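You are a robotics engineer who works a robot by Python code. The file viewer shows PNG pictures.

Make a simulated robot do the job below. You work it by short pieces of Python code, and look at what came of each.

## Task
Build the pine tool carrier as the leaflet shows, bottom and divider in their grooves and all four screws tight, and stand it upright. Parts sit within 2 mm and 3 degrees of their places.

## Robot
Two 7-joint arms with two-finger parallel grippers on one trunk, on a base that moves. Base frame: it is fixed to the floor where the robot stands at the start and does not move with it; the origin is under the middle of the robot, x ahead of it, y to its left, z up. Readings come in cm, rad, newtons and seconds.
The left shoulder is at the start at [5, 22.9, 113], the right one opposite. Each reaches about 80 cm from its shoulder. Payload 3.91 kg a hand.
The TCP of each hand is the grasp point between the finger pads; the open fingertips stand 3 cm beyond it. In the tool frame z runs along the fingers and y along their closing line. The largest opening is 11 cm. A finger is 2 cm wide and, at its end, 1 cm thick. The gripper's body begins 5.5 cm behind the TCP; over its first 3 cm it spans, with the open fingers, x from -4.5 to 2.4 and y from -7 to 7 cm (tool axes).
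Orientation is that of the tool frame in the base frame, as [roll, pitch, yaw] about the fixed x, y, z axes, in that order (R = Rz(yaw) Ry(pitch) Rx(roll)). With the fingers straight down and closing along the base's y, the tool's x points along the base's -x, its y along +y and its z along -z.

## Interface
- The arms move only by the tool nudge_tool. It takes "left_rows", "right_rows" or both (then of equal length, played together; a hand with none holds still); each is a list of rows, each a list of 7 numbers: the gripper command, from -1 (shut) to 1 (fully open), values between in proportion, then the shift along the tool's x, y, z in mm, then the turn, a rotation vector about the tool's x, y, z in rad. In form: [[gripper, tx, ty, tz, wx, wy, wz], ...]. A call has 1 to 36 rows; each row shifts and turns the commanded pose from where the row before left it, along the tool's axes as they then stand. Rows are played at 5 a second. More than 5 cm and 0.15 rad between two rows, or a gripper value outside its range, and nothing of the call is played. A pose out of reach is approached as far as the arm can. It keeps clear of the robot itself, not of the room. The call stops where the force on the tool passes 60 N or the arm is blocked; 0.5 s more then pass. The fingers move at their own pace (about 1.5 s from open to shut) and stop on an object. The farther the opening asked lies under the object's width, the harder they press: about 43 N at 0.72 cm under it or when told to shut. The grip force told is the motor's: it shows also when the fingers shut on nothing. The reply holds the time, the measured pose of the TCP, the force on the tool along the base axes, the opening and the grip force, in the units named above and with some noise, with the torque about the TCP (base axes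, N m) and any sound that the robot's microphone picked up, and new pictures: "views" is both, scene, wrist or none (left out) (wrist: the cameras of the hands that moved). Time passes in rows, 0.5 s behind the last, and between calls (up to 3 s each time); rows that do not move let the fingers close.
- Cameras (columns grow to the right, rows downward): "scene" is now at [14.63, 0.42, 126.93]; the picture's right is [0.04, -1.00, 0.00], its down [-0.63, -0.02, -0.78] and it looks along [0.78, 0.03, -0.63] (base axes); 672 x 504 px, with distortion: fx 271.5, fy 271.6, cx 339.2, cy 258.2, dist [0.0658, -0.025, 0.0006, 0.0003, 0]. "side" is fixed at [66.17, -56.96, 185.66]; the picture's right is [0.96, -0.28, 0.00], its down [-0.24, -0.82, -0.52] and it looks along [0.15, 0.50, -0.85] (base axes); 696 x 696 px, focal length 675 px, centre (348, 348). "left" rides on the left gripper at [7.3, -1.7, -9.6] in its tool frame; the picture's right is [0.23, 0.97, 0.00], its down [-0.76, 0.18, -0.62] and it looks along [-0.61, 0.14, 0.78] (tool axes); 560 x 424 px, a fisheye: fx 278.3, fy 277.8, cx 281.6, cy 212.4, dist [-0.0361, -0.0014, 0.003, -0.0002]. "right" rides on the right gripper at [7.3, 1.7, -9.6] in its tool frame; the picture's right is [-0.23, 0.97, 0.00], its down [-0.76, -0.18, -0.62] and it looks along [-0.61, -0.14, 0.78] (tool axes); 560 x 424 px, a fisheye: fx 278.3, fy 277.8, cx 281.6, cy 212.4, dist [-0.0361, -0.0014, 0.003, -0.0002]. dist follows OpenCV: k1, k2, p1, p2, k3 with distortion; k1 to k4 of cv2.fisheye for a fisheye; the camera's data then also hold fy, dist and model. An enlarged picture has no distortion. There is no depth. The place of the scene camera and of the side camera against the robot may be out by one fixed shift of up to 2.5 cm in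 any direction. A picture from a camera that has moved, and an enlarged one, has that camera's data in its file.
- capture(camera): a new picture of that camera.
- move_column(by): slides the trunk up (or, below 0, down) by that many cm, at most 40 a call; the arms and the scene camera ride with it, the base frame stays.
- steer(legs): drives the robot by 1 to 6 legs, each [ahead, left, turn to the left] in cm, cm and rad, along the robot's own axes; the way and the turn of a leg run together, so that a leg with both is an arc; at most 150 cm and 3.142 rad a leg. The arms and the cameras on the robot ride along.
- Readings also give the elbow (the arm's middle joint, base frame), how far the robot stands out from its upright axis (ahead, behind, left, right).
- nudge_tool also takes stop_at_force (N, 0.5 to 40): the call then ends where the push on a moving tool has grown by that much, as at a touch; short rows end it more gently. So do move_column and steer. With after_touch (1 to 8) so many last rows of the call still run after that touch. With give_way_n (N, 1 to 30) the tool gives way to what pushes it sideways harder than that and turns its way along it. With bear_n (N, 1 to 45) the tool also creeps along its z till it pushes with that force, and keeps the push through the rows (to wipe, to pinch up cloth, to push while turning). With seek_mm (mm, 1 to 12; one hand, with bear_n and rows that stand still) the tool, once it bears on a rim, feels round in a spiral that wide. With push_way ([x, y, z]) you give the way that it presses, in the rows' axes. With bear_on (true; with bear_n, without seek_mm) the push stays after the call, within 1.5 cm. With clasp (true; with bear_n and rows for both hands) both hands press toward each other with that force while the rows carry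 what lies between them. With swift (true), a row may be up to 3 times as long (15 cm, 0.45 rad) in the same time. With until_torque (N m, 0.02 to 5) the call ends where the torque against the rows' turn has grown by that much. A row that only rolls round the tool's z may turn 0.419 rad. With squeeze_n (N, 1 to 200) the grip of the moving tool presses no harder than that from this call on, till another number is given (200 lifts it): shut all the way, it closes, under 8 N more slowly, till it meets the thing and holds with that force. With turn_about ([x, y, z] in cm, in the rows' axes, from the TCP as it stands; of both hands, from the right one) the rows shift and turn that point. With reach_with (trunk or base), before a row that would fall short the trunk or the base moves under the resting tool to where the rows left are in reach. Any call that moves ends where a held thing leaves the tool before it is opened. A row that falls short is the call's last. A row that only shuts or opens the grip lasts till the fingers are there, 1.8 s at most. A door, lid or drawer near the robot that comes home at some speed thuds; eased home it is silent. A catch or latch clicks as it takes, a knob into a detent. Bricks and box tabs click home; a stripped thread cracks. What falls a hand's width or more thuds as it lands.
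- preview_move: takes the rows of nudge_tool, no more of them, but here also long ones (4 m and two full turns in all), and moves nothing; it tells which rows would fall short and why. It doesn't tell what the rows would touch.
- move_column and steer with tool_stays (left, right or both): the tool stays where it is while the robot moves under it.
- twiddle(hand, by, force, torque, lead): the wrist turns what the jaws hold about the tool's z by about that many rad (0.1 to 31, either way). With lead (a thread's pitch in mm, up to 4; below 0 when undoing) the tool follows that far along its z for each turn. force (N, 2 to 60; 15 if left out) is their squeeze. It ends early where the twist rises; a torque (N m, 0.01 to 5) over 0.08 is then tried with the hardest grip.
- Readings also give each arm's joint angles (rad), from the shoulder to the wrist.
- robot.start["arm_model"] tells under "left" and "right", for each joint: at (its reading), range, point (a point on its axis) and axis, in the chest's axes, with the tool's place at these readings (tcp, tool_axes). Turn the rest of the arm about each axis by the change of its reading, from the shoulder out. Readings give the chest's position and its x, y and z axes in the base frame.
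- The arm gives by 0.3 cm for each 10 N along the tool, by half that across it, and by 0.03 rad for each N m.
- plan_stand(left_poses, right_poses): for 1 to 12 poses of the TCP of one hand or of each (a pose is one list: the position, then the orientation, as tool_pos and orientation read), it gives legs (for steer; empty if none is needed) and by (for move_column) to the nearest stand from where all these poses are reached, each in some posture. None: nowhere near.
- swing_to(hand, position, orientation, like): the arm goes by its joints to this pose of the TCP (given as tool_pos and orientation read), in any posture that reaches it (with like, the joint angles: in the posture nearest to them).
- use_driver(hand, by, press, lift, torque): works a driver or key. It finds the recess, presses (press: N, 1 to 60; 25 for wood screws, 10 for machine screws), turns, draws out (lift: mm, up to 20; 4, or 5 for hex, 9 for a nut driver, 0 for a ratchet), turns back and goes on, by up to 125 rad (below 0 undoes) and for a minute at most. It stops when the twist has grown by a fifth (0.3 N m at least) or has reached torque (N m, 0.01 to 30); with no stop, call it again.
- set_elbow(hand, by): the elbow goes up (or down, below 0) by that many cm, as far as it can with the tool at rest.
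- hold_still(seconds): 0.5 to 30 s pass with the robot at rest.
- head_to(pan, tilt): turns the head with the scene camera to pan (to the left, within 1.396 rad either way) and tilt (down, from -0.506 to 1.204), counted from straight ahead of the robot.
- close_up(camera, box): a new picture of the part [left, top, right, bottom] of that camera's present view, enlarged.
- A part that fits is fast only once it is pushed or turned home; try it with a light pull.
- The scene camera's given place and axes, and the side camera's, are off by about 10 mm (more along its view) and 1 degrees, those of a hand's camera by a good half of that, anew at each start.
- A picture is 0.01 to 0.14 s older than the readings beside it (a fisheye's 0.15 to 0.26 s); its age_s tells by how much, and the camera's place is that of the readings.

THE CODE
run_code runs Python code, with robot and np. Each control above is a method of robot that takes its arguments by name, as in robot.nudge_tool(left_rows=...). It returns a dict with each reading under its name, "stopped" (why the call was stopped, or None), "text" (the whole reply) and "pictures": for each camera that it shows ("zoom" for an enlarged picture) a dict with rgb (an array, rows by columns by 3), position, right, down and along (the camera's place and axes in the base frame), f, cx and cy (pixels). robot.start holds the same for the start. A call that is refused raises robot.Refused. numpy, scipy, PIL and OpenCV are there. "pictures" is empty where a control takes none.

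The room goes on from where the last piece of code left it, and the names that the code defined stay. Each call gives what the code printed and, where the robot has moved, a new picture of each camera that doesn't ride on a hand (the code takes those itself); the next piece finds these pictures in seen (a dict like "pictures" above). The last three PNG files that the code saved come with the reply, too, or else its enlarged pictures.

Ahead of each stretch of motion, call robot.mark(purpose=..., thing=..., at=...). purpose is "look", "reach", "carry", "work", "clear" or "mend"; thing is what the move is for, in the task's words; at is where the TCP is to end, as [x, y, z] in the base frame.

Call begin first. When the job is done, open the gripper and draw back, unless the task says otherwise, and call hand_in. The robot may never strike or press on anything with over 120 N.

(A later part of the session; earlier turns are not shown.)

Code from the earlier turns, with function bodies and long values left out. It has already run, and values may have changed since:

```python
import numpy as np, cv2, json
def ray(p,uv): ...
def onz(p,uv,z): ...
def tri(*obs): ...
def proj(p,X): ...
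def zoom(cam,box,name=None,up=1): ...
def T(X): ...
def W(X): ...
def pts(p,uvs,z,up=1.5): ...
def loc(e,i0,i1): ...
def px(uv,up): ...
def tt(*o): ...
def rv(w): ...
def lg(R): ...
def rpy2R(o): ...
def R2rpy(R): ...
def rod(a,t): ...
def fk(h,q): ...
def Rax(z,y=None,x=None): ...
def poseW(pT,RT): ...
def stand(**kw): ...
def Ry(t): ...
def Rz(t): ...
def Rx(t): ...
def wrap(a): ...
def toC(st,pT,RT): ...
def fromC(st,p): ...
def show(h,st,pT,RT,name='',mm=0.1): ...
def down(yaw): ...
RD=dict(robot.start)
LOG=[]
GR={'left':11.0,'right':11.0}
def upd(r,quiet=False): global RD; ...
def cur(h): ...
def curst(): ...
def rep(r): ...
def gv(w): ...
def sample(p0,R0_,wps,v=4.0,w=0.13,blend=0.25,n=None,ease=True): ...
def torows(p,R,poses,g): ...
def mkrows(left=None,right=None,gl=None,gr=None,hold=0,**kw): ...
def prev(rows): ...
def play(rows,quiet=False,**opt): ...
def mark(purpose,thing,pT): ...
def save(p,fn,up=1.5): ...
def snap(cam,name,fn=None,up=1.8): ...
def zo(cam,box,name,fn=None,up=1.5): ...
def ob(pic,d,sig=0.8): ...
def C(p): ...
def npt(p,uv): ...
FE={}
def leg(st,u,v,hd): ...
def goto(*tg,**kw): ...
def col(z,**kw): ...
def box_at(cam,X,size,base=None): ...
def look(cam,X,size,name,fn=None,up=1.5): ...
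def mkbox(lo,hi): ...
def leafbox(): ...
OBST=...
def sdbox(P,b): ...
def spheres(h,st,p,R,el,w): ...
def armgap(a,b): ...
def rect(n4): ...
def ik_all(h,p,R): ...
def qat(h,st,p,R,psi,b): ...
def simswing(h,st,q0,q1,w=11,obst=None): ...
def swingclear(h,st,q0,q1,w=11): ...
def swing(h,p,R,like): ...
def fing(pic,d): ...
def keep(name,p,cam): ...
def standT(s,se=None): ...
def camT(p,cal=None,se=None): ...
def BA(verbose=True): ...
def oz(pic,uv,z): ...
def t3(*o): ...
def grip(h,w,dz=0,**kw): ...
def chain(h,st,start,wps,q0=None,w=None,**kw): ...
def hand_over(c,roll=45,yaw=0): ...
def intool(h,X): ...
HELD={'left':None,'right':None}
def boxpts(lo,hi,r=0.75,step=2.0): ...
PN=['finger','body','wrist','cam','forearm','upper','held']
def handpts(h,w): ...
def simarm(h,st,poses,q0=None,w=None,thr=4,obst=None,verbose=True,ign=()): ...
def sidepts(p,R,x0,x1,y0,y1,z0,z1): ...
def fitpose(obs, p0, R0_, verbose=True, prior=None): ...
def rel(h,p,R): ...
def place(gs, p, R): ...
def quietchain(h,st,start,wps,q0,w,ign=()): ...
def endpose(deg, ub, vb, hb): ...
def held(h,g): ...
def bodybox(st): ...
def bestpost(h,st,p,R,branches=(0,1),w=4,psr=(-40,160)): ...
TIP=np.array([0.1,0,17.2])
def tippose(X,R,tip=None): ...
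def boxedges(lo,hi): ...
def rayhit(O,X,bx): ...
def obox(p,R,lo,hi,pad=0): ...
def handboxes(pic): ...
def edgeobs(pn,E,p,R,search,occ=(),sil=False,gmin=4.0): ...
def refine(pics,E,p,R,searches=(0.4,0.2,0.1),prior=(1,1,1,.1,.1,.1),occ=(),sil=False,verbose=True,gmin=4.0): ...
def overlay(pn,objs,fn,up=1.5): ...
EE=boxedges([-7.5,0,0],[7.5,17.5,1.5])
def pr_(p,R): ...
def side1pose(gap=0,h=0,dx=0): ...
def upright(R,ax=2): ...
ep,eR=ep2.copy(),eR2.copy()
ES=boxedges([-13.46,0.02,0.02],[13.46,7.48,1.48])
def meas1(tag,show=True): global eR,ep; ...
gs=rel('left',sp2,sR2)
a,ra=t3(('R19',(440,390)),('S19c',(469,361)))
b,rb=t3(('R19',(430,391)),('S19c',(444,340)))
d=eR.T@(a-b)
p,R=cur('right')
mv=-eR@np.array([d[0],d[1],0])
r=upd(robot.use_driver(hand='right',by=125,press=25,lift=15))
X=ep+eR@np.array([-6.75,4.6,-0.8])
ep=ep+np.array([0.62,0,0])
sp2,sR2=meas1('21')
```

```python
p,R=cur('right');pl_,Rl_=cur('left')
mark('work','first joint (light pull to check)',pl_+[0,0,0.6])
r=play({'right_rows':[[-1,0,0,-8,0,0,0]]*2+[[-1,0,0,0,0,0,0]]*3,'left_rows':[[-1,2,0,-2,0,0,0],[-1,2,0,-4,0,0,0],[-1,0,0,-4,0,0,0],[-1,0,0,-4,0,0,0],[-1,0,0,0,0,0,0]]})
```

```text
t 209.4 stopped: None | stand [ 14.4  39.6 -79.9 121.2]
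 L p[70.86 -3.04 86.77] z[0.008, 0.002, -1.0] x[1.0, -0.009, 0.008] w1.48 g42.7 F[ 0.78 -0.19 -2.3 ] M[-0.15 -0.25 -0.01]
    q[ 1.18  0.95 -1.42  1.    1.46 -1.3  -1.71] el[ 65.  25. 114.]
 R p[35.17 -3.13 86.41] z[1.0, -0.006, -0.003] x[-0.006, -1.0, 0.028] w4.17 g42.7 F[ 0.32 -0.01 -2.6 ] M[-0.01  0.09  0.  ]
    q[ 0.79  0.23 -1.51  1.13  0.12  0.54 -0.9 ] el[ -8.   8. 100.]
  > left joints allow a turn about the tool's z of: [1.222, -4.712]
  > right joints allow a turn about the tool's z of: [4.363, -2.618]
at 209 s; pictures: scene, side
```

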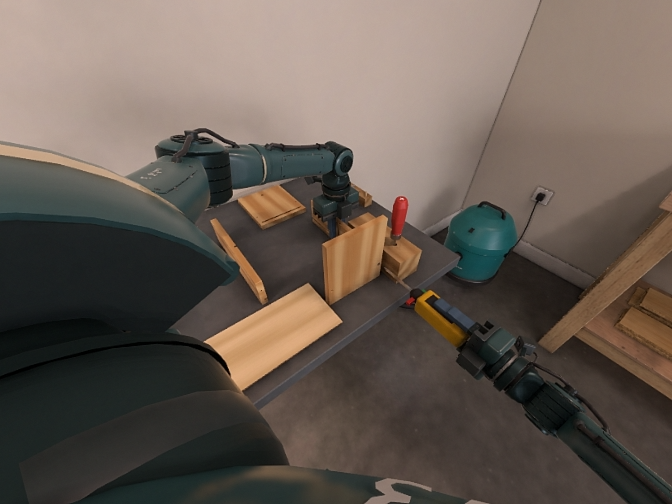

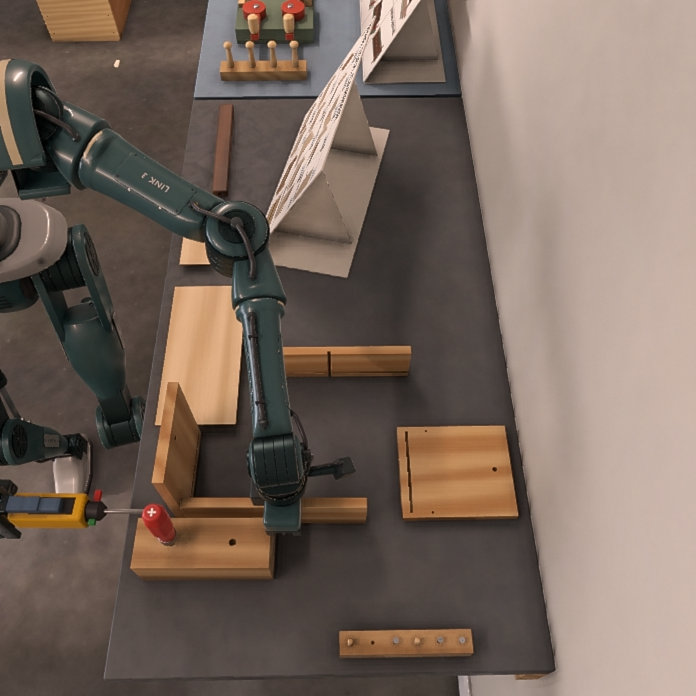

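```python
gs=rel('left',sp2,sR2) if False else gs
d_=cur('left')[0]-pl_;print(d_)
ep0,eR0=ep.copy(),eR.copy();ep=ep+d_
sp2,sR2=meas1('22')
```

```text
[-0.12  0.08  0.2 ]
edge fit n {'S22': 149, 'D22': 126, 'D22b': 111} med|e| mm 0.13 shift [ 0.07  0.22 -0.18] rot [ 0.17 -0.05 -0.35]
edge fit n {'S22': 23, 'D22': 59, 'D22b': 46} med|e| mm 0.02 shift [ 0.01  0.11 -0.11] rot [ 0.11 -0.15 -0.01]
[53.91  4.02 81.98] [[0.0103, -0.0031, 0.9999], [0.9999, -0.0056, -0.0103], [0.0056, 1.0, 0.0031]]
[-7.53 -0.09 14.96] [[-0.0023, 0.0008, 1.0], [-0.0016, 1.0, -0.0008], [-1.0, -0.0016, -0.0023]]
pilot in end frame [-6.81  4.49  1.5 ]
at 209 s; pictures: z1.png, z3.png
```

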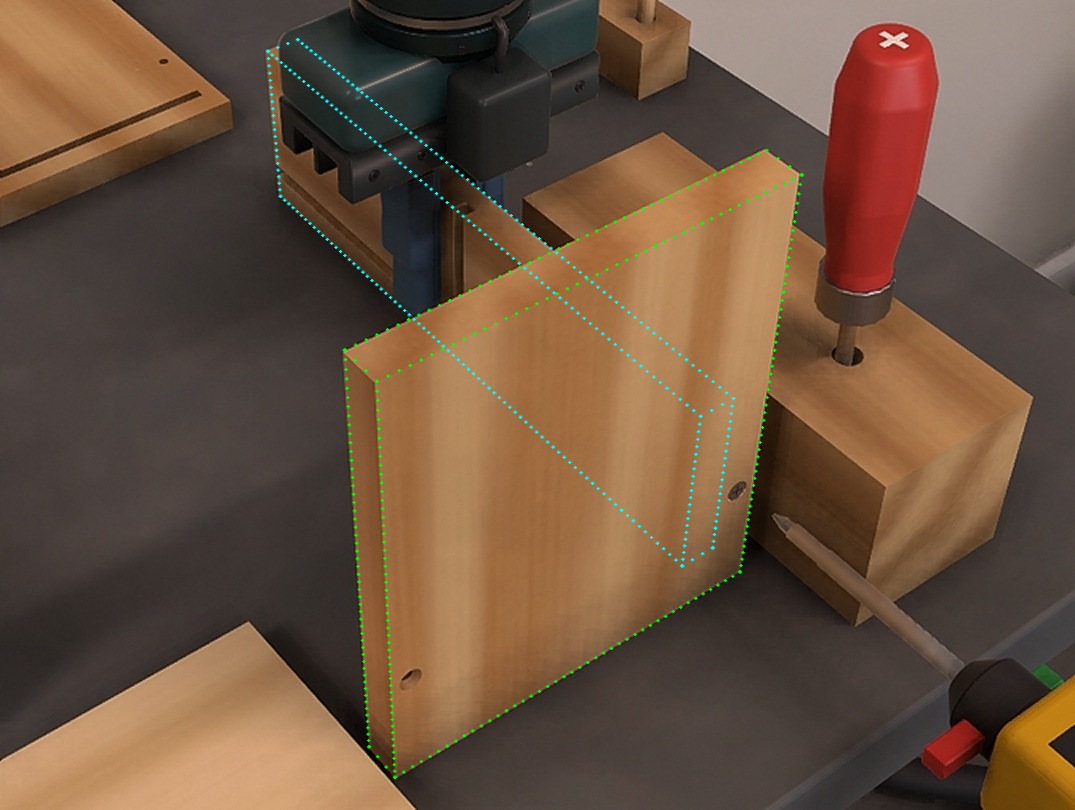

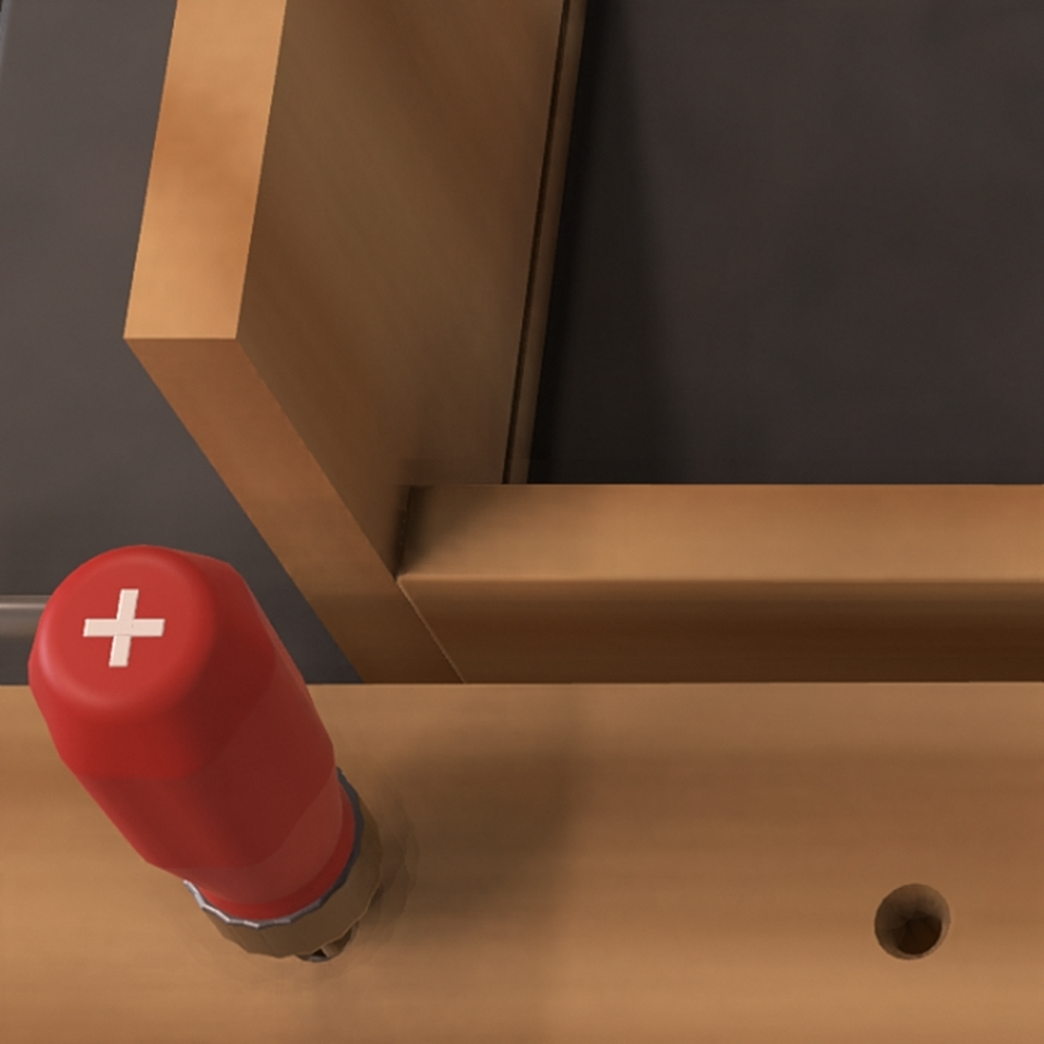

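```python
import inspect
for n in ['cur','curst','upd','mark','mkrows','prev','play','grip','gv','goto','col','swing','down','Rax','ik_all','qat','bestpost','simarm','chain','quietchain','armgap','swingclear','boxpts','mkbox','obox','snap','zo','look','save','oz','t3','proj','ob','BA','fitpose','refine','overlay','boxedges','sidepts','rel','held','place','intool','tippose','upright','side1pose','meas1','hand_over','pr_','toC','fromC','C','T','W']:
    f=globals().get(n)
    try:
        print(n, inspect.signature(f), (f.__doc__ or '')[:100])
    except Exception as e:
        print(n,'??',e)
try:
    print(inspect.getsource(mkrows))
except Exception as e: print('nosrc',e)
print(cur('left'),cur('right'),curst())
print(OBST.keys() if hasattr(OBST,'keys') else OBST)
```

```text
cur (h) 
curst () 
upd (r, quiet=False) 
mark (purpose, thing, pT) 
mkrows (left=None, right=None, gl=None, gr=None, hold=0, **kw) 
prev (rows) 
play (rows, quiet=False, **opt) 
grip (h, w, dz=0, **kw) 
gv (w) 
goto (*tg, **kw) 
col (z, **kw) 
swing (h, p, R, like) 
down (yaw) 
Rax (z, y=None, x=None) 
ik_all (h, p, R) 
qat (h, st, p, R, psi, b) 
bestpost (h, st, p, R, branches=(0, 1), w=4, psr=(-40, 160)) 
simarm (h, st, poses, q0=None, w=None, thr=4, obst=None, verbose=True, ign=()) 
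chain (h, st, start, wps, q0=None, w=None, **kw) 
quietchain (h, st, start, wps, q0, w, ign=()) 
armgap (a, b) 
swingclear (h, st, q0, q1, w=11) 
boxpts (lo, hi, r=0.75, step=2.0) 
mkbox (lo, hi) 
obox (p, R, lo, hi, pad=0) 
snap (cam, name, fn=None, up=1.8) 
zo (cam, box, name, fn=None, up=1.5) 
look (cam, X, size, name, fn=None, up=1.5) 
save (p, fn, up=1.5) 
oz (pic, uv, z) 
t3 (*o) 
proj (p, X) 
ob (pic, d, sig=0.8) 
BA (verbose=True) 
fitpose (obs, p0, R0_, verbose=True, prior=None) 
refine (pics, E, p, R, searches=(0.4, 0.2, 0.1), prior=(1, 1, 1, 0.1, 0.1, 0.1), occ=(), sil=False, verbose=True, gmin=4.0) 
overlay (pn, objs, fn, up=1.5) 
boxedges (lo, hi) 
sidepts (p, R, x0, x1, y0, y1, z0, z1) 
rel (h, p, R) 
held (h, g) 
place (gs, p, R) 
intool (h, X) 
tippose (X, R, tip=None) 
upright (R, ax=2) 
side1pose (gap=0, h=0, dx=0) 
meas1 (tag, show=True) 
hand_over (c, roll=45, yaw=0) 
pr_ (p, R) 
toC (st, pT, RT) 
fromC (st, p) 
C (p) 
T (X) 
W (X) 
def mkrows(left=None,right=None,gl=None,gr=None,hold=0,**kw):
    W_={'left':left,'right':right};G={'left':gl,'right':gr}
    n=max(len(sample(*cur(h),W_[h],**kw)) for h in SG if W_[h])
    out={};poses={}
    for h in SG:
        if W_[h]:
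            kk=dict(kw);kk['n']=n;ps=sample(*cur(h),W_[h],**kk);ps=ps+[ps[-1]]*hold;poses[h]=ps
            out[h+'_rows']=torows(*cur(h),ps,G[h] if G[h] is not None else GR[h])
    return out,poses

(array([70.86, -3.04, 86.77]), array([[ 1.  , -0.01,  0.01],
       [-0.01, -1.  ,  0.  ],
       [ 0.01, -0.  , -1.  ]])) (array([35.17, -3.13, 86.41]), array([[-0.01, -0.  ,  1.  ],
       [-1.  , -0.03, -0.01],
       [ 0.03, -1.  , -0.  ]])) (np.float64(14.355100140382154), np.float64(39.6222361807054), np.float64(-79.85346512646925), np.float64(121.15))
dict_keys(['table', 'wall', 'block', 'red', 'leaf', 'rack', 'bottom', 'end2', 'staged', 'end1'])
at 209 s; pictures: none, as the robot has not moved
```

```python
snap('side','s0','a.png',1.5); snap('scene','c0','b.png',1.5)
print(OBST); print(HELD)
```

```text
{'table': (array([76.8, 35.5, 80.4]), array([[1., 0., 0.],
       [0., 1., 0.],
       [0., 0., 1.]]), array([31. , 60.5,  1.5])), 'wall': (array([114.5,   0. , 125. ]), array([[1., 0., 0.],
       [0., 1., 0.],
       [0., 0., 1.]]), array([  5.5, 200. , 125. ])), 'block': (array([59.02, -8.56, 85.4 ]), array([[1., 0., 0.],
       [0., 1., 0.],
       [0., 0., 1.]]), array([9.52, 3.53, 3.5 ])), 'red': (array([54.5 , -8.3 , 95.25]), array([[1., 0., 0.],
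       [0., 1., 0.],
       [0., 0., 1.]]), array([1.6 , 1.6 , 6.35])), 'leaf': (array([73.34, 65.94, 94.67]), array([[ 0.22,  0.5 ,  0.84],
       [ 0.98, -0.11, -0.19],
       [ 0.  ,  0.86, -0.51]]), array([21.2 , 15.29,  0.4 ])), 'rack': (array([ 87.25, -21.05,  84.15]), array([[1., 0., 0.],
       [0., 1., 0.],
       [0., 0., 1.]]), array([9.05, 1.75, 2.25])), 'bottom': (array([54.67, 26.2 , 82.71]), array([[1., 0., 0.],
       [0., 1., 0.],
       [0., 0., 1.]]), array([ 6.68, 14.1 ,  0.81])), 'end2': (array([96.55,  4.1 , 82.65]), array([[1., 0., 0.],
       [0., 1., 0.],
       [0., 0., 1.]]), array([8.85, 7.6 , 0.75])), 'staged': (array([76.5 , 22.75, 85.65]), array([[1., 0., 0.],
       [0., 1., 0.],
       [0., 0., 1.]]), array([13.5 ,  0.75,  3.75])), 'end1': (array([54.25,  3.45, 90.73]), array([[1., 0., 0.],
       [0., 1., 0.],
       [0., 0., 1.]]), array([0.75, 7.55, 8.75]))}
{'left': array([[-14.65,   0.  ,  -2.15,   0.75,   6.  ],
       [-14.65,   0.  ,  -0.15,   0.75,   6.  ],
       [-14.65,   0.  ,   1.85,   0.75,   6.  ],
       [-14.65,   0.  ,   3.85,   0.75,   6.  ],
       [-12.69,   0.  ,  -2.15,   0.75,   6.  ],
       [-12.69,   0.  ,  -0.15,   0.75,   6.  ],
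       [-12.69,   0.  ,   1.85,   0.75,   6.  ],
       [-12.69,   0.  ,   3.85,   0.75,   6.  ],
       [-10.73,   0.  ,  -2.15,   0.75,   6.  ],
       [-10.73,   0.  ,  -0.15,   0.75,   6.  ],
       [-10.73,   0.  ,   1.85,   0.75,   6.  ],
       [-10.73,   0.  ,   3.85,   0.75,   6.  ],
       [ -8.77,   0.  ,  -2.15,   0.75,   6.  ],
       [ -8.77,   0.  ,  -0.15,   0.75,   6.  ],
       [ -8.77,   0.  ,   1.85,   0.75,   6.  ],
       [ -8.77,   0.  ,   3.85,   0.75,   6.  ],
       [ -6.8 ,   0.  ,  -2.15,   0.75,   6.  ],
       [ -6.8 ,   0.  ,  -0.15,   0.75,   6.  ],
       [ -6.8 ,   0.  ,   1.85,   0.75,   6.  ],
       [ -6.8 ,   0.  ,   3.85,   0.75,   6.  ],
       [ -4.84,   0.  ,  -2.15,   0.75,   6.  ],
       [ -4.84,   0.  ,  -0.15,   0.75,   6.  ],
       [ -4.84,   0.  ,   1.85,   0.75,   6.  ],
       [ -4.84,   0.  ,   3.85,   0.75,   6.  ],
       [ -2.88,   0.  ,  -2.15,   0.75,   6.  ],
       [ -2.88,   0.  ,  -0.15,   0.75,   6.  ],
       [ -2.88,   0.  ,   1.85,   0.75,   6.  ],
       [ -2.88,   0.  ,   3.85,   0.75,   6.  ],
       [ -0.92,   0.  ,  -2.15,   0.75,   6.  ],
       [ -0.92,   0.  ,  -0.15,   0.75,   6.  ],
       [ -0.92,   0.  ,   1.85,   0.75,   6.  ],
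       [ -0.92,   0.  ,   3.85,   0.75,   6.  ],
       [  1.04,   0.  ,  -2.15,   0.75,   6.  ],
       [  1.04,   0.  ,  -0.15,   0.75,   6.  ],
       [  1.04,   0.  ,   1.85,   0.75,   6.  ],
       [  1.04,   0.  ,   3.85,   0.75,   6.  ],
       [  3.  ,   0.  ,  -2.15,   0.75,   6.  ],
       [  3.  ,   0.  ,  -0.15,   0.75,   6.  ],
       [  3.  ,   0.  ,   1.85,   0.75,   6.  ],
       [  3.  ,   0.  ,   3.85,   0.75,   6.  ],
       [  4.97,   0.  ,  -2.15,   0.75,   6.  ],
       [  4.97,   0.  ,  -0.15,   0.75,   6.  ],
       [  4.97,   0.  ,   1.85,   0.75,   6.  ],
       [  4.97,   0.  ,   3.85,   0.75,   6.  ],
       [  6.93,   0.  ,  -2.15,   0.75,   6.  ],
       [  6.93,   0.  ,  -0.15,   0.75,   6.  ],
       [  6.93,   0.  ,   1.85,   0.75,   6.  ],
       [  6.93,   0.  ,   3.85,   0.75,   6.  ],
       [  8.89,   0.  ,  -2.15,   0.75,   6.  ],
       [  8.89,   0.  ,  -0.15,   0.75,   6.  ],
       [  8.89,   0.  ,   1.85,   0.75,   6.  ],
       [  8.89,   0.  ,   3.85,   0.75,   6.  ],
       [ 10.85,   0.  ,  -2.15,   0.75,   6.  ],
       [ 10.85,   0.  ,  -0.15,   0.75,   6.  ],
       [ 10.85,   0.  ,   1.85,   0.75,   6.  ],
       [ 10.85,   0.  ,   3.85,   0.75,   6.  ]]), 'right': array([[ 0.  ,  0.  , -2.7 ,  2.  ,  6.  ],
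       [ 0.  ,  0.  , -1.16,  2.  ,  6.  ],
       [ 0.  ,  0.  ,  0.38,  2.  ,  6.  ],
       [ 0.  ,  0.  ,  1.92,  2.  ,  6.  ],
       [ 0.  ,  0.  ,  3.46,  2.  ,  6.  ],
       [ 0.  ,  0.  ,  5.  ,  2.  ,  6.  ],
       [ 0.  ,  0.  ,  8.  ,  0.35,  6.  ],
       [ 0.  ,  0.  ,  9.  ,  0.35,  6.  ],
       [ 0.  ,  0.  , 10.  ,  0.35,  6.  ],
       [ 0.  ,  0.  , 11.  ,  0.35,  6.  ],
       [ 0.  ,  0.  , 12.  ,  0.35,  6.  ],
       [ 0.  ,  0.  , 13.  ,  0.35,  6.  ],
       [ 0.  ,  0.  , 14.  ,  0.35,  6.  ],
       [ 0.  ,  0.  , 15.  ,  0.35,  6.  ],
       [ 0.  ,  0.  , 16.  ,  0.35,  6.  ],
       [ 0.  ,  0.  , 17.  ,  0.35,  6.  ],
       [ 0.  ,  0.  , 18.  ,  0.35,  6.  ],
       [ 0.  ,  0.  , 19.  ,  0.35,  6.  ],
       [ 0.  ,  0.  , 20.  ,  0.35,  6.  ]])}
at 209 s; pictures: a.png, b.png
```

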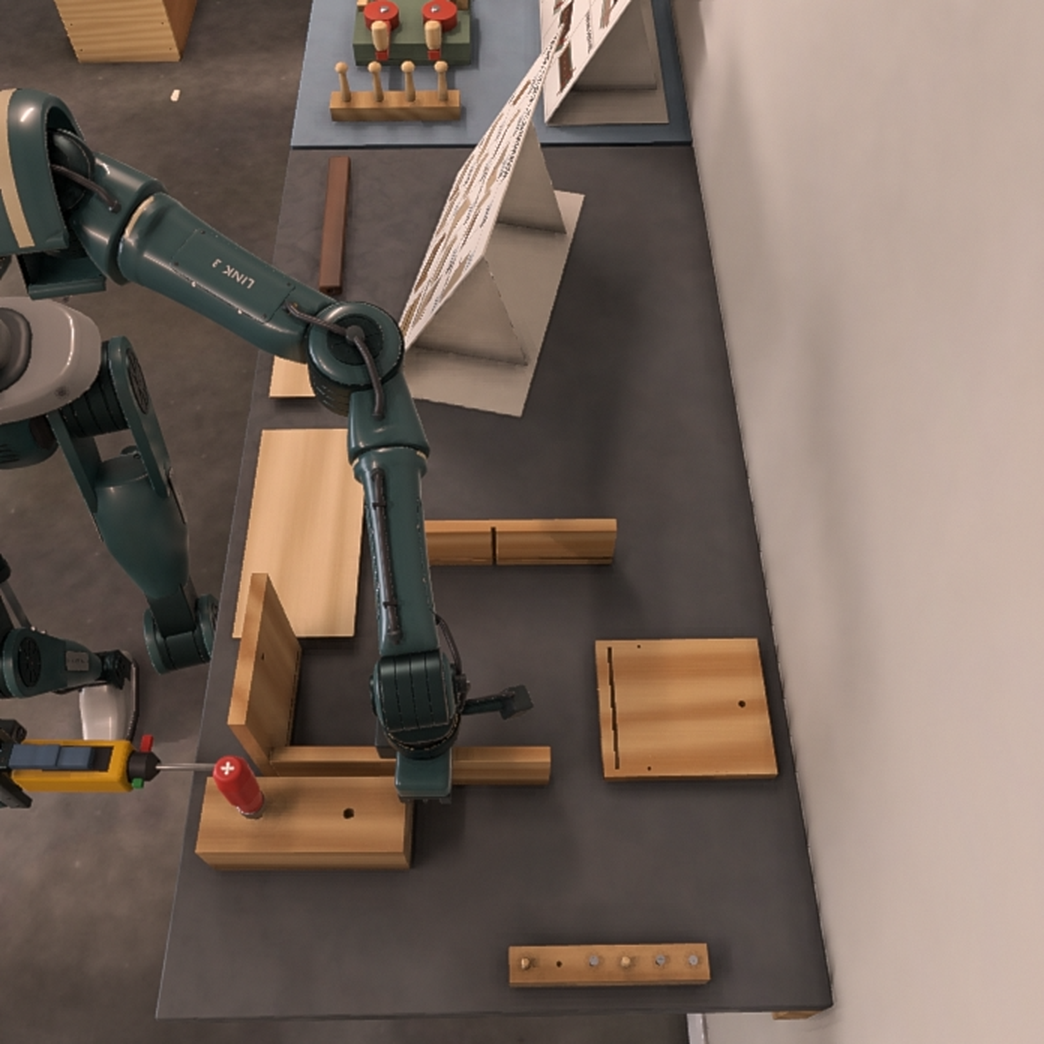

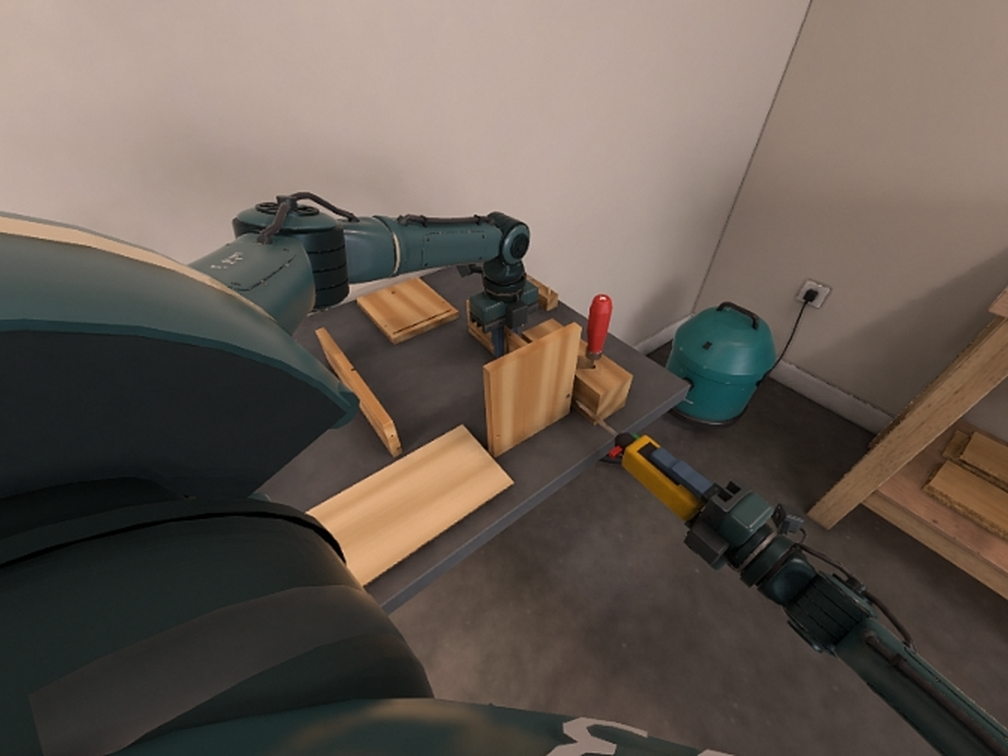

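```python
RD0=dict(RD);tmp={}
for i,l in enumerate(LOG):
    tmp={**tmp,**l}
    if i<len(LOG)-32: continue
    try:
        RD=tmp
        pl,Rl=cur('left');pr,Rr=cur('right')
        print(i,tmp['clock'],'st',np.round(curst(),1),'L',np.round(pl,1),'z',np.round(Rl[:,2],1),'x',np.round(Rl[:,0],1),'| R',np.round(pr,1),'z',np.round(Rr[:,2],1),'x',np.round(Rr[:,0],1),'qR',np.round(tmp['right_joint angles'],1),'qL',np.round(tmp['left_joint angles'],1))
    except Exception as e: print(i,e)
RD=RD0
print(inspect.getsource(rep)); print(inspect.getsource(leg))
```

```text
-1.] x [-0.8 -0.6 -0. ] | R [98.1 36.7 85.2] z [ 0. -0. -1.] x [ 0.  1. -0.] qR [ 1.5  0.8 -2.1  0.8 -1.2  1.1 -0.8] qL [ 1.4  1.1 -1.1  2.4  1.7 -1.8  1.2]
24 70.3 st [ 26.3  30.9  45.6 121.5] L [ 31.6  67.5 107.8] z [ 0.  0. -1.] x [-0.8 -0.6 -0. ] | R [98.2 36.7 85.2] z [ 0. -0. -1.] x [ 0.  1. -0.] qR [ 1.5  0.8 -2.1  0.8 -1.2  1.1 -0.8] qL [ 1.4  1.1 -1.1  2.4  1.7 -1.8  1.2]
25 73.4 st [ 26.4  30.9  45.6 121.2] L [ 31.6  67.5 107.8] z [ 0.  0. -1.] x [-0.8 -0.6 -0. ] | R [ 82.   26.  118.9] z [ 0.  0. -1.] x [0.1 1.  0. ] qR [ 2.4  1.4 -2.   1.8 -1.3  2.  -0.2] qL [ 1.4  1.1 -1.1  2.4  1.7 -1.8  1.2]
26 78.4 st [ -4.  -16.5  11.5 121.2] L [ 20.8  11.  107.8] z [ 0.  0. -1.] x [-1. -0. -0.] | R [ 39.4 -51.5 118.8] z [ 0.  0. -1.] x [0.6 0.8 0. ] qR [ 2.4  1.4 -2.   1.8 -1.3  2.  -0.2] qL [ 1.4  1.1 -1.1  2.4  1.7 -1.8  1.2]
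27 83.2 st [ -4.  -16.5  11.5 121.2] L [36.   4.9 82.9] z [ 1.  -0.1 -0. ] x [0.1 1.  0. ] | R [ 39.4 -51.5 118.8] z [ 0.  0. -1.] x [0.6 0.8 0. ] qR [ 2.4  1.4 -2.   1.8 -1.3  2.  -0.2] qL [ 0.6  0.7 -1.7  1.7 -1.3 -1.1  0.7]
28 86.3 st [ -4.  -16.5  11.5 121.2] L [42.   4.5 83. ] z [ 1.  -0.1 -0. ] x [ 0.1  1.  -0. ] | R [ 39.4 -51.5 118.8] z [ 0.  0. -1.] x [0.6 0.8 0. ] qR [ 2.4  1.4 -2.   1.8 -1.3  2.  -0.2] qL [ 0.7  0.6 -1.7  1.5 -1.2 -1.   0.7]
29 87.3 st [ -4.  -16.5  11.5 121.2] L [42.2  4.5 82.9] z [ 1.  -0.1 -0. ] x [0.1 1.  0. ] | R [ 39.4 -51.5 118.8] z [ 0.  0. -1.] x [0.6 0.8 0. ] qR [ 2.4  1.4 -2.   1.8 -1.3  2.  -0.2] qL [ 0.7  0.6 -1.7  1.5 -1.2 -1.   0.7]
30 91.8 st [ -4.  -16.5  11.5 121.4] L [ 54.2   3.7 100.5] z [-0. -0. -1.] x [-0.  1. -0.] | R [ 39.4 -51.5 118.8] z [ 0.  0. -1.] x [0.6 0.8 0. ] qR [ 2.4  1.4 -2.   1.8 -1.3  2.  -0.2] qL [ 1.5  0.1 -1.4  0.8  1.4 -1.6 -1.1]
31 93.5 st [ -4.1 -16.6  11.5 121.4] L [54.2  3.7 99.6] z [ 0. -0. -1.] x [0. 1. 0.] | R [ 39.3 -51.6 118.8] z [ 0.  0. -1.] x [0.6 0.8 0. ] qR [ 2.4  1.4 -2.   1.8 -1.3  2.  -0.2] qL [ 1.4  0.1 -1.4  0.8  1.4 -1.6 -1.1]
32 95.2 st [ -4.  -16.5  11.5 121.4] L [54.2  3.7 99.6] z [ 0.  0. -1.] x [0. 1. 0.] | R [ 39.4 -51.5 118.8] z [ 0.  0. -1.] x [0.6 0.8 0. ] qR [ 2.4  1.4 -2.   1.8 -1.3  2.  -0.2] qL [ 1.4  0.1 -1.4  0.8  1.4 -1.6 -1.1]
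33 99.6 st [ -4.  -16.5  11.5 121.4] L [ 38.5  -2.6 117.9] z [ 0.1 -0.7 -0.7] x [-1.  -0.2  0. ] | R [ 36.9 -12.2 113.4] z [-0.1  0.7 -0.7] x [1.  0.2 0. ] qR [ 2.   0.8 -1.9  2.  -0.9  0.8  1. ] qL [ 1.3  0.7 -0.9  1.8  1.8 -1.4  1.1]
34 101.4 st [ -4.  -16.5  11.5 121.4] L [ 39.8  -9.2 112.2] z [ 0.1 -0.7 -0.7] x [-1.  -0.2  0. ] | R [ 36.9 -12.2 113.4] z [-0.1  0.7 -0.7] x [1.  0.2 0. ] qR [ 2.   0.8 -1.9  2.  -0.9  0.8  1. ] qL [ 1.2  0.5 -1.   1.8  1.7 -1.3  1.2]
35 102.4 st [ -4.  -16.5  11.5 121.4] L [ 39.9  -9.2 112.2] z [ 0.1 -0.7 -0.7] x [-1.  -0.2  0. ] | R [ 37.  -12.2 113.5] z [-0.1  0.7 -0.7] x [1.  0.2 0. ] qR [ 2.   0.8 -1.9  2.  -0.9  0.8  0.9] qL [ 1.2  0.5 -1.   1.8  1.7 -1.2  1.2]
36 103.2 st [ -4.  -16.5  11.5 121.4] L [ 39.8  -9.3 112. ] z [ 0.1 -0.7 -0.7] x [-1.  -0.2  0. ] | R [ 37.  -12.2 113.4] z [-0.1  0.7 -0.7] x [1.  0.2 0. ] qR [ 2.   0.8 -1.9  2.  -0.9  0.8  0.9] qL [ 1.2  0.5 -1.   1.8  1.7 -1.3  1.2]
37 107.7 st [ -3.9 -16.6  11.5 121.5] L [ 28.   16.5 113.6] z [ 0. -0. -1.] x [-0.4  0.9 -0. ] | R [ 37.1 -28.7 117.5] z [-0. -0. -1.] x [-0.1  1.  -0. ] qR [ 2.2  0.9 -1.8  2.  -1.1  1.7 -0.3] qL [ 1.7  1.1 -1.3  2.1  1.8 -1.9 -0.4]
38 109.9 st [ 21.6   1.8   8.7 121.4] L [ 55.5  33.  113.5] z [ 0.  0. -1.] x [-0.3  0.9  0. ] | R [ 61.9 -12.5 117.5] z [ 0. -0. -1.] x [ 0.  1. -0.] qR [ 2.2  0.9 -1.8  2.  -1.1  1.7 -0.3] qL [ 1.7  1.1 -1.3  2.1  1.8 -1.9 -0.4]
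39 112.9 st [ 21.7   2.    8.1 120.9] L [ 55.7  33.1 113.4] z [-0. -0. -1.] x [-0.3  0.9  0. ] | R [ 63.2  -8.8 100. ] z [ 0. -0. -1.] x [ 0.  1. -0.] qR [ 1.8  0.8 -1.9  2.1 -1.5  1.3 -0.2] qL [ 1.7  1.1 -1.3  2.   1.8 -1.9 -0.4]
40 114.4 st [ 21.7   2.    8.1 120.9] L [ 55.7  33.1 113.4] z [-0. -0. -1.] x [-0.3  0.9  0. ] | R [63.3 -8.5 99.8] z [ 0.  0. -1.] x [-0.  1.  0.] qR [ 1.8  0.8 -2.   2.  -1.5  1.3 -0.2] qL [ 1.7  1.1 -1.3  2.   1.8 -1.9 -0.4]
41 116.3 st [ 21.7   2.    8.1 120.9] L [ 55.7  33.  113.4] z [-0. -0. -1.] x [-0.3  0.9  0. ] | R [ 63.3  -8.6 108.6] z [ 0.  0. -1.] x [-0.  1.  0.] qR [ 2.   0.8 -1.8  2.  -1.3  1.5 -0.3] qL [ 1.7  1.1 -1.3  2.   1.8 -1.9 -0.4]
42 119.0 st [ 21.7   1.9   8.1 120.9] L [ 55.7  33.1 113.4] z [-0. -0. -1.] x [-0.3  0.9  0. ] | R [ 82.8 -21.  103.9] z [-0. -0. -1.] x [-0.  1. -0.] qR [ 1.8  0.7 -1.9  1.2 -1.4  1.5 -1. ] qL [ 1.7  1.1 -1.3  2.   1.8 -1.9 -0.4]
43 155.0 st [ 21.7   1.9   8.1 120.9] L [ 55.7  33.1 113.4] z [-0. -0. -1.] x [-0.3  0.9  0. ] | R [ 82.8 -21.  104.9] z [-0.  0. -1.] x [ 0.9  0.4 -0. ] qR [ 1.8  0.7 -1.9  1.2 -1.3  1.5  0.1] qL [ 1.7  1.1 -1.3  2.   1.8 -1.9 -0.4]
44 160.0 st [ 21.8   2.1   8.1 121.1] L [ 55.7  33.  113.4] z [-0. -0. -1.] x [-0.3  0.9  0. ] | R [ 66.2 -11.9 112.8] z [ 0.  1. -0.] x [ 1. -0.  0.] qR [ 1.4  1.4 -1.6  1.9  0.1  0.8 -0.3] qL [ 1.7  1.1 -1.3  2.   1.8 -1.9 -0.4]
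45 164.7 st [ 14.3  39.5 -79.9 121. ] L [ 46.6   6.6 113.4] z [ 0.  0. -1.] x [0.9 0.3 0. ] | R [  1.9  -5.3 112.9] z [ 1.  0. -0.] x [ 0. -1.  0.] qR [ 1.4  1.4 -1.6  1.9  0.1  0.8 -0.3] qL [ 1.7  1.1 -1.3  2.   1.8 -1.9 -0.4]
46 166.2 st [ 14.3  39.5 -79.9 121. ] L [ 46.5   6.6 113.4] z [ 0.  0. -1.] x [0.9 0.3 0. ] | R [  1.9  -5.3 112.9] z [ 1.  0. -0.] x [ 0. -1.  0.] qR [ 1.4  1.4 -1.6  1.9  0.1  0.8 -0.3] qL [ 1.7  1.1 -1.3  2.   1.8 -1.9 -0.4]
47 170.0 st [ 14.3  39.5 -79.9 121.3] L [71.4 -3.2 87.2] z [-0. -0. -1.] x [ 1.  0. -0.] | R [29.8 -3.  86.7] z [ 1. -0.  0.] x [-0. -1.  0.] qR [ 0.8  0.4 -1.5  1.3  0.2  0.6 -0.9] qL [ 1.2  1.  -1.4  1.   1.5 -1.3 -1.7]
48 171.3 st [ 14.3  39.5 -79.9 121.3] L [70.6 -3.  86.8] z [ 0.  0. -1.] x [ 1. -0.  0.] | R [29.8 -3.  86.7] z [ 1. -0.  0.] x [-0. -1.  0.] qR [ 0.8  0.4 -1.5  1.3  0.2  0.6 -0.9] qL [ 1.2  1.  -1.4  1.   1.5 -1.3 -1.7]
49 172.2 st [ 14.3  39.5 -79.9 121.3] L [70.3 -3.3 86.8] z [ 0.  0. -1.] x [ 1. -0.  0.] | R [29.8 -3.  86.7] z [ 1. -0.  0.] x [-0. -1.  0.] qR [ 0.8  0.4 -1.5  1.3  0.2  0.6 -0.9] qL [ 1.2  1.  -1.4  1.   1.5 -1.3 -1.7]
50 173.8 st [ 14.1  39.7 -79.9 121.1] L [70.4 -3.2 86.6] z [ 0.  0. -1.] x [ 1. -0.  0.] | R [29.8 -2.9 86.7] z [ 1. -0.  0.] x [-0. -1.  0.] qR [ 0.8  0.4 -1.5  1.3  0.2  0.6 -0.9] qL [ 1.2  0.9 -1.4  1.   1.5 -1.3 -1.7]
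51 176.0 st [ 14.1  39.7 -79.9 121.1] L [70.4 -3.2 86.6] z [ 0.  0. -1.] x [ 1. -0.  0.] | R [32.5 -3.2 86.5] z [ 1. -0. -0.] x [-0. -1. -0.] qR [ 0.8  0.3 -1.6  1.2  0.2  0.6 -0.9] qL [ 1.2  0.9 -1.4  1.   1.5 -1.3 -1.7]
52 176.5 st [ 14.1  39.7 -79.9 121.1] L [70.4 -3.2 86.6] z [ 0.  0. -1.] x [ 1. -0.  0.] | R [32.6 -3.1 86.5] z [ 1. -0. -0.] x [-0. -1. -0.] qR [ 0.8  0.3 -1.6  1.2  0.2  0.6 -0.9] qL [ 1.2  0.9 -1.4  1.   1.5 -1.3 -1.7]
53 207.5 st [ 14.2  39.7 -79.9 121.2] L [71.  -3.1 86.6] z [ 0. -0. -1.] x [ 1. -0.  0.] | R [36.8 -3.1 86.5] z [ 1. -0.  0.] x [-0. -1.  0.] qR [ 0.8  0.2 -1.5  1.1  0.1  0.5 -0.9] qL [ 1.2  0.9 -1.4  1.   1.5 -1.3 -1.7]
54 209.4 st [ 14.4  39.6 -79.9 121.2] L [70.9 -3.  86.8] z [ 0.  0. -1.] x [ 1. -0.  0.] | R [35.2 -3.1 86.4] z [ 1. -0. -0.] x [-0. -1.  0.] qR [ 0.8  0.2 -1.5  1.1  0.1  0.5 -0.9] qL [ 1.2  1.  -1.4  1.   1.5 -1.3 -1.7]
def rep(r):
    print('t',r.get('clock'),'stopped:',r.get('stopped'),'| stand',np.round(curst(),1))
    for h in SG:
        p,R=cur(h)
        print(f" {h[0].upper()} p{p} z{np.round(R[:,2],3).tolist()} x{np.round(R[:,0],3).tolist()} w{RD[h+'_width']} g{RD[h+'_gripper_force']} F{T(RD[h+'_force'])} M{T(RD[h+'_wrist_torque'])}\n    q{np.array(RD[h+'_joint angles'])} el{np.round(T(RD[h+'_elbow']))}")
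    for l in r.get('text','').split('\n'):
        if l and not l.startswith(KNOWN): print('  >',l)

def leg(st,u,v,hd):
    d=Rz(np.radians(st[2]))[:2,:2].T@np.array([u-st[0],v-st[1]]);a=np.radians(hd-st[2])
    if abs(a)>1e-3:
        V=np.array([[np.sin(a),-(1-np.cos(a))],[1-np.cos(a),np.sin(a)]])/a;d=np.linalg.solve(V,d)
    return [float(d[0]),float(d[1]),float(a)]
at 209 s; pictures: none, as the robot has not moved
```

```python
def walkcheck(stands,arms,thr=5):
    # arms: {h:(st0,p,R,el,w)}
    best={}
    sts=[]
    for a,b in zip(stands[:-1],stands[1:]):
        l=leg(a,*b[:3])
        for t in np.linspace(0,1,12):
            an=l[2]*t;d=np.array(l[:2])*t
            if abs(an)>1e-4: d=np.array([[np.sin(an),-(1-np.cos(an))],[1-np.cos(an),np.sin(an)]])/an@d
            d=Rz(np.radians(a[2]))[:2,:2]@d;sts.append((a[0]+d[0],a[1]+d[1],a[2]+np.degrees(an),stands[0][3]))
    for k,st in enumerate(sts):
        for h,(st0,p,R,el,w) in arms.items():
            pc,Rc=toC(st0,p,R);ec=toC(st0,el,R)[0]
            P,rad,kind=spheres(h,st,fromC(st,pc),Rz(np.radians(st[2]))@Rc,fromC(st,ec),w)
            for n,bx in OBST.items():
                d=sdbox(P,bx)-rad;i=d.argmin()
                if d[i]<thr and d[i]<best.get((h,n),(99,))[0]: best[(h,n)]=(round(float(d[i]),1),PN[kind[i]],k)
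        hip=fromC(st,np.array([[x,y,0] for x in(-13,0,13) for y in(-22,0,22)]))
        best['hip umax']=max(best.get('hip umax',(0,)),(round(float(hip[:,0].max()),1),k))
    print('walk',best)
def here(h): p,R=cur(h);return (curst(),p,R,T(RD[h+'_elbow']),RD[h+'_width'])
sp,sR=held('left',gs)
OBST['end1']=obox(ep,eR,[-7.5,0,0],[7.5,17.5,1.5]);OBST['side1']=obox(sp,sR,[-13.5,0,0],[13.5,7.5,1.5])
HL=HELD['left'];HELD['left']=None
st=curst();pl,Rl=cur('left');pr,Rr=cur('right')
Lc=(np.array([60,8,114.]),down(10));Rc=(np.array([10,-6,111.]),Rax([1,0,0],x=[0,-1,0]))
wl=[(pl+[0,0,8],Rl),Lc];wr=[(pr+[-8,0,0.5],Rr),Rc]
ol,_,ql=chain('left',st,(pl,Rl),wl,w=4.5);orr,_,qr=chain('right',st,(pr,Rr),wr)
S6=(23,2,8,st[3])
walkcheck([st,(14,16,-15,st[3]),S6],{'left':(st,*Lc,ol[-1][1],4.5),'right':(st,*Rc,orr[-1][1],4.2)})
pc,Rc_=toC(st,*Rc);p6,R6=fromC(S6,pc),Rz(np.radians(8))@Rc_;print(p6,R6)
tp,tR=tippose(FE['sc2']+[0,0,0.8],down(90))
o,_,q=chain('right',S6,(p6,R6),[(tp+[-3,2,6],tR),(tp,tR,2)],q0=qr)
print(TIP,tp)
```

```text
left n 11 end q [ 1.57  1.32 -1.18  1.86  1.69 -1.94 -1.01] el [ 69.  35. 122.] psi 61 min margin 0.06 maxstep 0.14 {('table', 'finger'): (2.6, 0), ('block', 'finger'): (1.3, 1), ('side1', 'finger'): (1.5, 1), ('side1', 'body'): (3.5, 0)}
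right n 12 end q [ 1.2   1.16 -1.46  1.93  0.    0.63 -0.27] el [-32.  13. 116.] psi 85 min margin 0.59 maxstep 0.12 {('block', 'held'): (1.4, 0), ('red', 'held'): (3.9, 0), ('end1', 'held'): (-0.6, 0), ('side1', 'held'): (0.6, 0)}
walk {'hip umax': (38.9, 23), ('right', 'red'): (3.0, 'body', 17)}
[ 68.43  -4.06 111.  ] [[ 1.    0.    0.04]
 [-0.04  0.    1.  ]
 [ 0.   -1.    0.  ]]
right n 23 end q [ 1.66  0.68 -1.68  1.06 -1.48  1.56 -1.05] el [ 59. -34. 123.] psi 90 min margin 0.30 maxstep 0.12 {('side1', 'held'): (3.8, 12), ('rack', 'held'): (-2.0, 22), ('table', 'held'): (1.7, 22)}
[ 0.1  0.  17.2] [ 85.71 -21.1  103.95]
at 209 s; pictures: none, as the robot has not moved
```

```python
pl,Rl=cur('left');pr,Rr=cur('right')
Lc=(np.array([62,6,112.]),down(8));Rc=(np.array([10,-6,113.]),Rax([1,0,0],x=[0,-1,0]))
mark('clear','first side',Lc[0])
z0=[0,0,0,0,0,0]
r=robot.nudge_tool(left_rows=[[-1,0,0,1.2,0,0,0],[-1,0,0,1.0,0,0,0],[-1]+z0,[gv(4.0)]+z0]);GR['left']=4.0;upd(r)
pl,Rl=cur('left');pr,Rr=cur('right')
rows,_=mkrows(left=[(pl+[0,0,8],Rl,2.5),Lc],right=[(pr+[-8,0,0.5],Rr,2.5),Rc])
prev(rows)
if RD['left_width']>3: play(rows)
```

```text
t 210.7 stopped: None | stand [ 14.3  39.6 -79.9 121.2]
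 L p[70.84 -3.11 86.43] z[0.008, 0.002, -1.0] x[1.0, -0.009, 0.008] w3.98 g0.1 F[ 0.   0.  -0.5] M[0.02 0.02 0.01]
    q[ 1.17  0.95 -1.42  0.99  1.46 -1.3  -1.72] el[ 65.  25. 114.]
 R p[35.17 -3.11 86.41] z[1.0, -0.006, -0.003] x[-0.006, -1.0, 0.028] w4.17 g42.6 F[ 0.66  0.61 -4.  ] M[-0.02  0.05 -0.01]
    q[ 0.79  0.23 -1.51  1.13  0.12  0.54 -0.9 ] el[ -8.   8. 100.]
  > left joints allow a turn about the tool's z of: [1.222, -4.712]
preview: every row is in reach
t 214.1 stopped: None | stand [ 14.3  39.6 -79.9 121.3]
 L p[ 62.15   6.01 111.83] z[-0.004, 0.006, -1.0] x[0.991, 0.136, -0.003] w3.98 g0.0 F[-0.59  0.25 -0.1 ] M[ 0.01  0.05 -0.02]
    q[ 1.53  1.29 -1.21  1.75  1.62 -1.89 -1.14] el[ 68.  34. 122.]
 R p[  9.91  -5.87 113.18] z[1.0, -0.003, 0.001] x[-0.003, -1.0, 0.004] w4.17 g42.8 F[-0.49 -0.45 -4.1 ] M[ 0.02  0.05 -0.04]
    q[ 1.35  1.18 -1.58  1.96  0.07  0.62 -0.29] el[-32.  13. 118.]
  > left joints allow a turn about the tool's z of: [1.745, -4.014]
  > right joints allow a turn about the tool's z of: [3.84, -3.665]
at 214 s; pictures: scene, side
```

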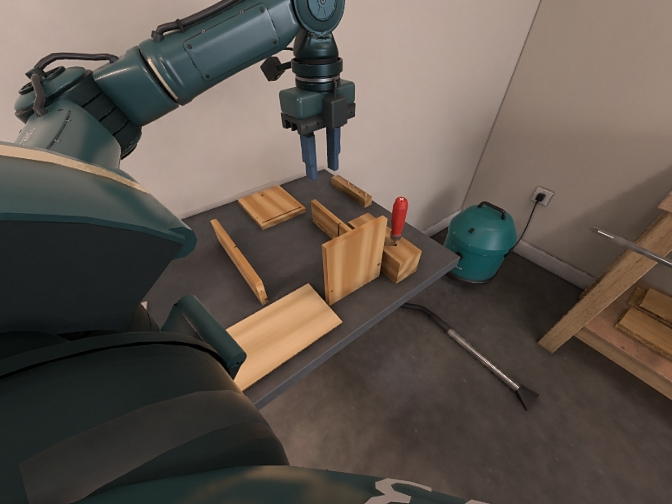

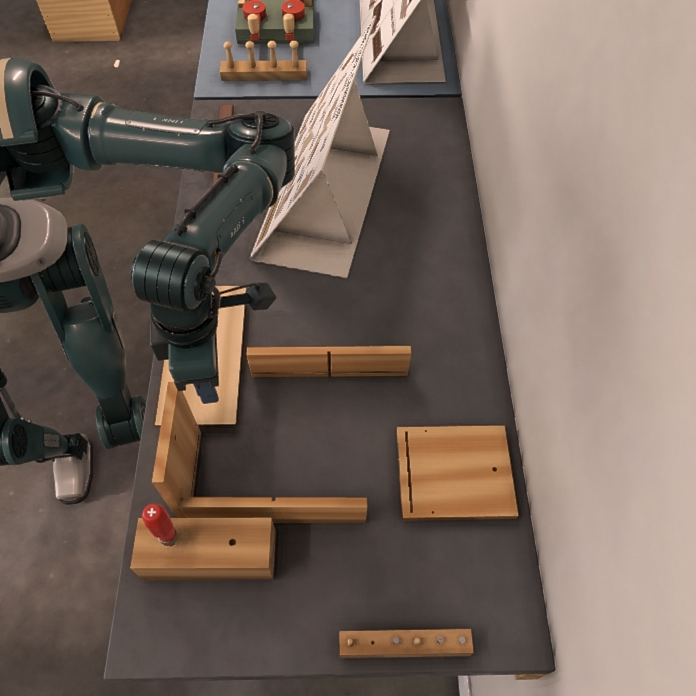

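```python
s2p=np.array([76.5,23.5,82.0]);s2R=np.array([[1,0,0],[0,0,-1.],[0,1,0]])  # X=+u, Y=up, Z=-v
print(np.linalg.det(s2R))
SP=sidepts(s2p,s2R,-13.5,13.5,0,7.5,0,1.5)
look('scene',SP,4,'Sa');look('side',SP,4,'Da');look('side',s2p+[-10,0,4],14,'Da2');snap('left','La')
s2p,s2R=refine(['Sa','Da','Da2'],ES,s2p,s2R,searches=(0.6,0.3,0.12,0.08));pr_(s2p,s2R)
overlay('Da',[(ES,s2p,s2R)],'a.png',1.5);overlay('Sa',[(ES,s2p,s2R)],'b.png',1.5)
s1p,s1R=side1pose()
SP=np.vstack([sidepts(s1p,s1R,-13.5,13.5,0,7.5,0,1.5),sidepts(ep,eR,-7.5,7.5,0,17.5,0,1.5)])
look('scene',SP,4,'Sb');look('side',SP,4,'Db')
ep,eR=refine(['Sb','Db'],EE,ep,eR,occ=[OBST['block'],OBST['red'],obox(s1p,s1R,[-13.5,0,0],[13.5,7.5,1.5])],searches=(0.3,0.15,0.08));pr_(ep,eR)
s1p,s1R=refine(['Sb','Db'],ES,s1p,s1R,occ=[OBST['block'],OBST['red'],obox(ep,eR,[-7.5,0,0],[7.5,17.5,1.5])],searches=(0.3,0.15,0.08));pr_(s1p,s1R);pr_(eR.T@(s1p-ep),eR.T@s1R)
overlay('Sb',[(EE,ep,eR),(ES,s1p,s1R)],'c.png',1.5)
```

```text
1.0
edge fit n {'Sa': 163, 'Da': 157, 'Da2': 63} med|e| mm 0.10 shift [ 0.08 -0.   -0.12] rot [ 0.19 -0.08  0.26]
[76.58 23.5  81.88] [[1.0, -0.0015, 0.0045], [0.0045, -0.0034, -1.0], [0.0015, 1.0, -0.0034]]
edge fit n {'Sb': 157, 'Db': 111} med|e| mm 0.09 shift [-0.02 -0.   -0.01] rot [-0.33  0.1   0.04]
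[53.89  4.02 81.97] [[0.0096, -0.0014, 1.0], [1.0, 0.0001, -0.0096], [-0.0001, 1.0, 0.0014]]
edge fit n {'Sb': 68, 'Db': 131} med|e| mm 0.03 shift [ 0.03 -0.02 -0.08] rot [-0.19  0.09  0.17]
[68.86 -3.64 81.9 ] [[-1.0, -0.0016, 0.0073], [0.0073, -0.0023, 1.0], [-0.0016, 1.0, 0.0023]]
[-7.52 -0.09 15.04] [[-0.0023, -0.0024, 1.0], [-0.0002, 1.0, 0.0024], [-1.0, -0.0002, -0.0023]]
at 214 s; pictures: a.png, b.png, c.png
```

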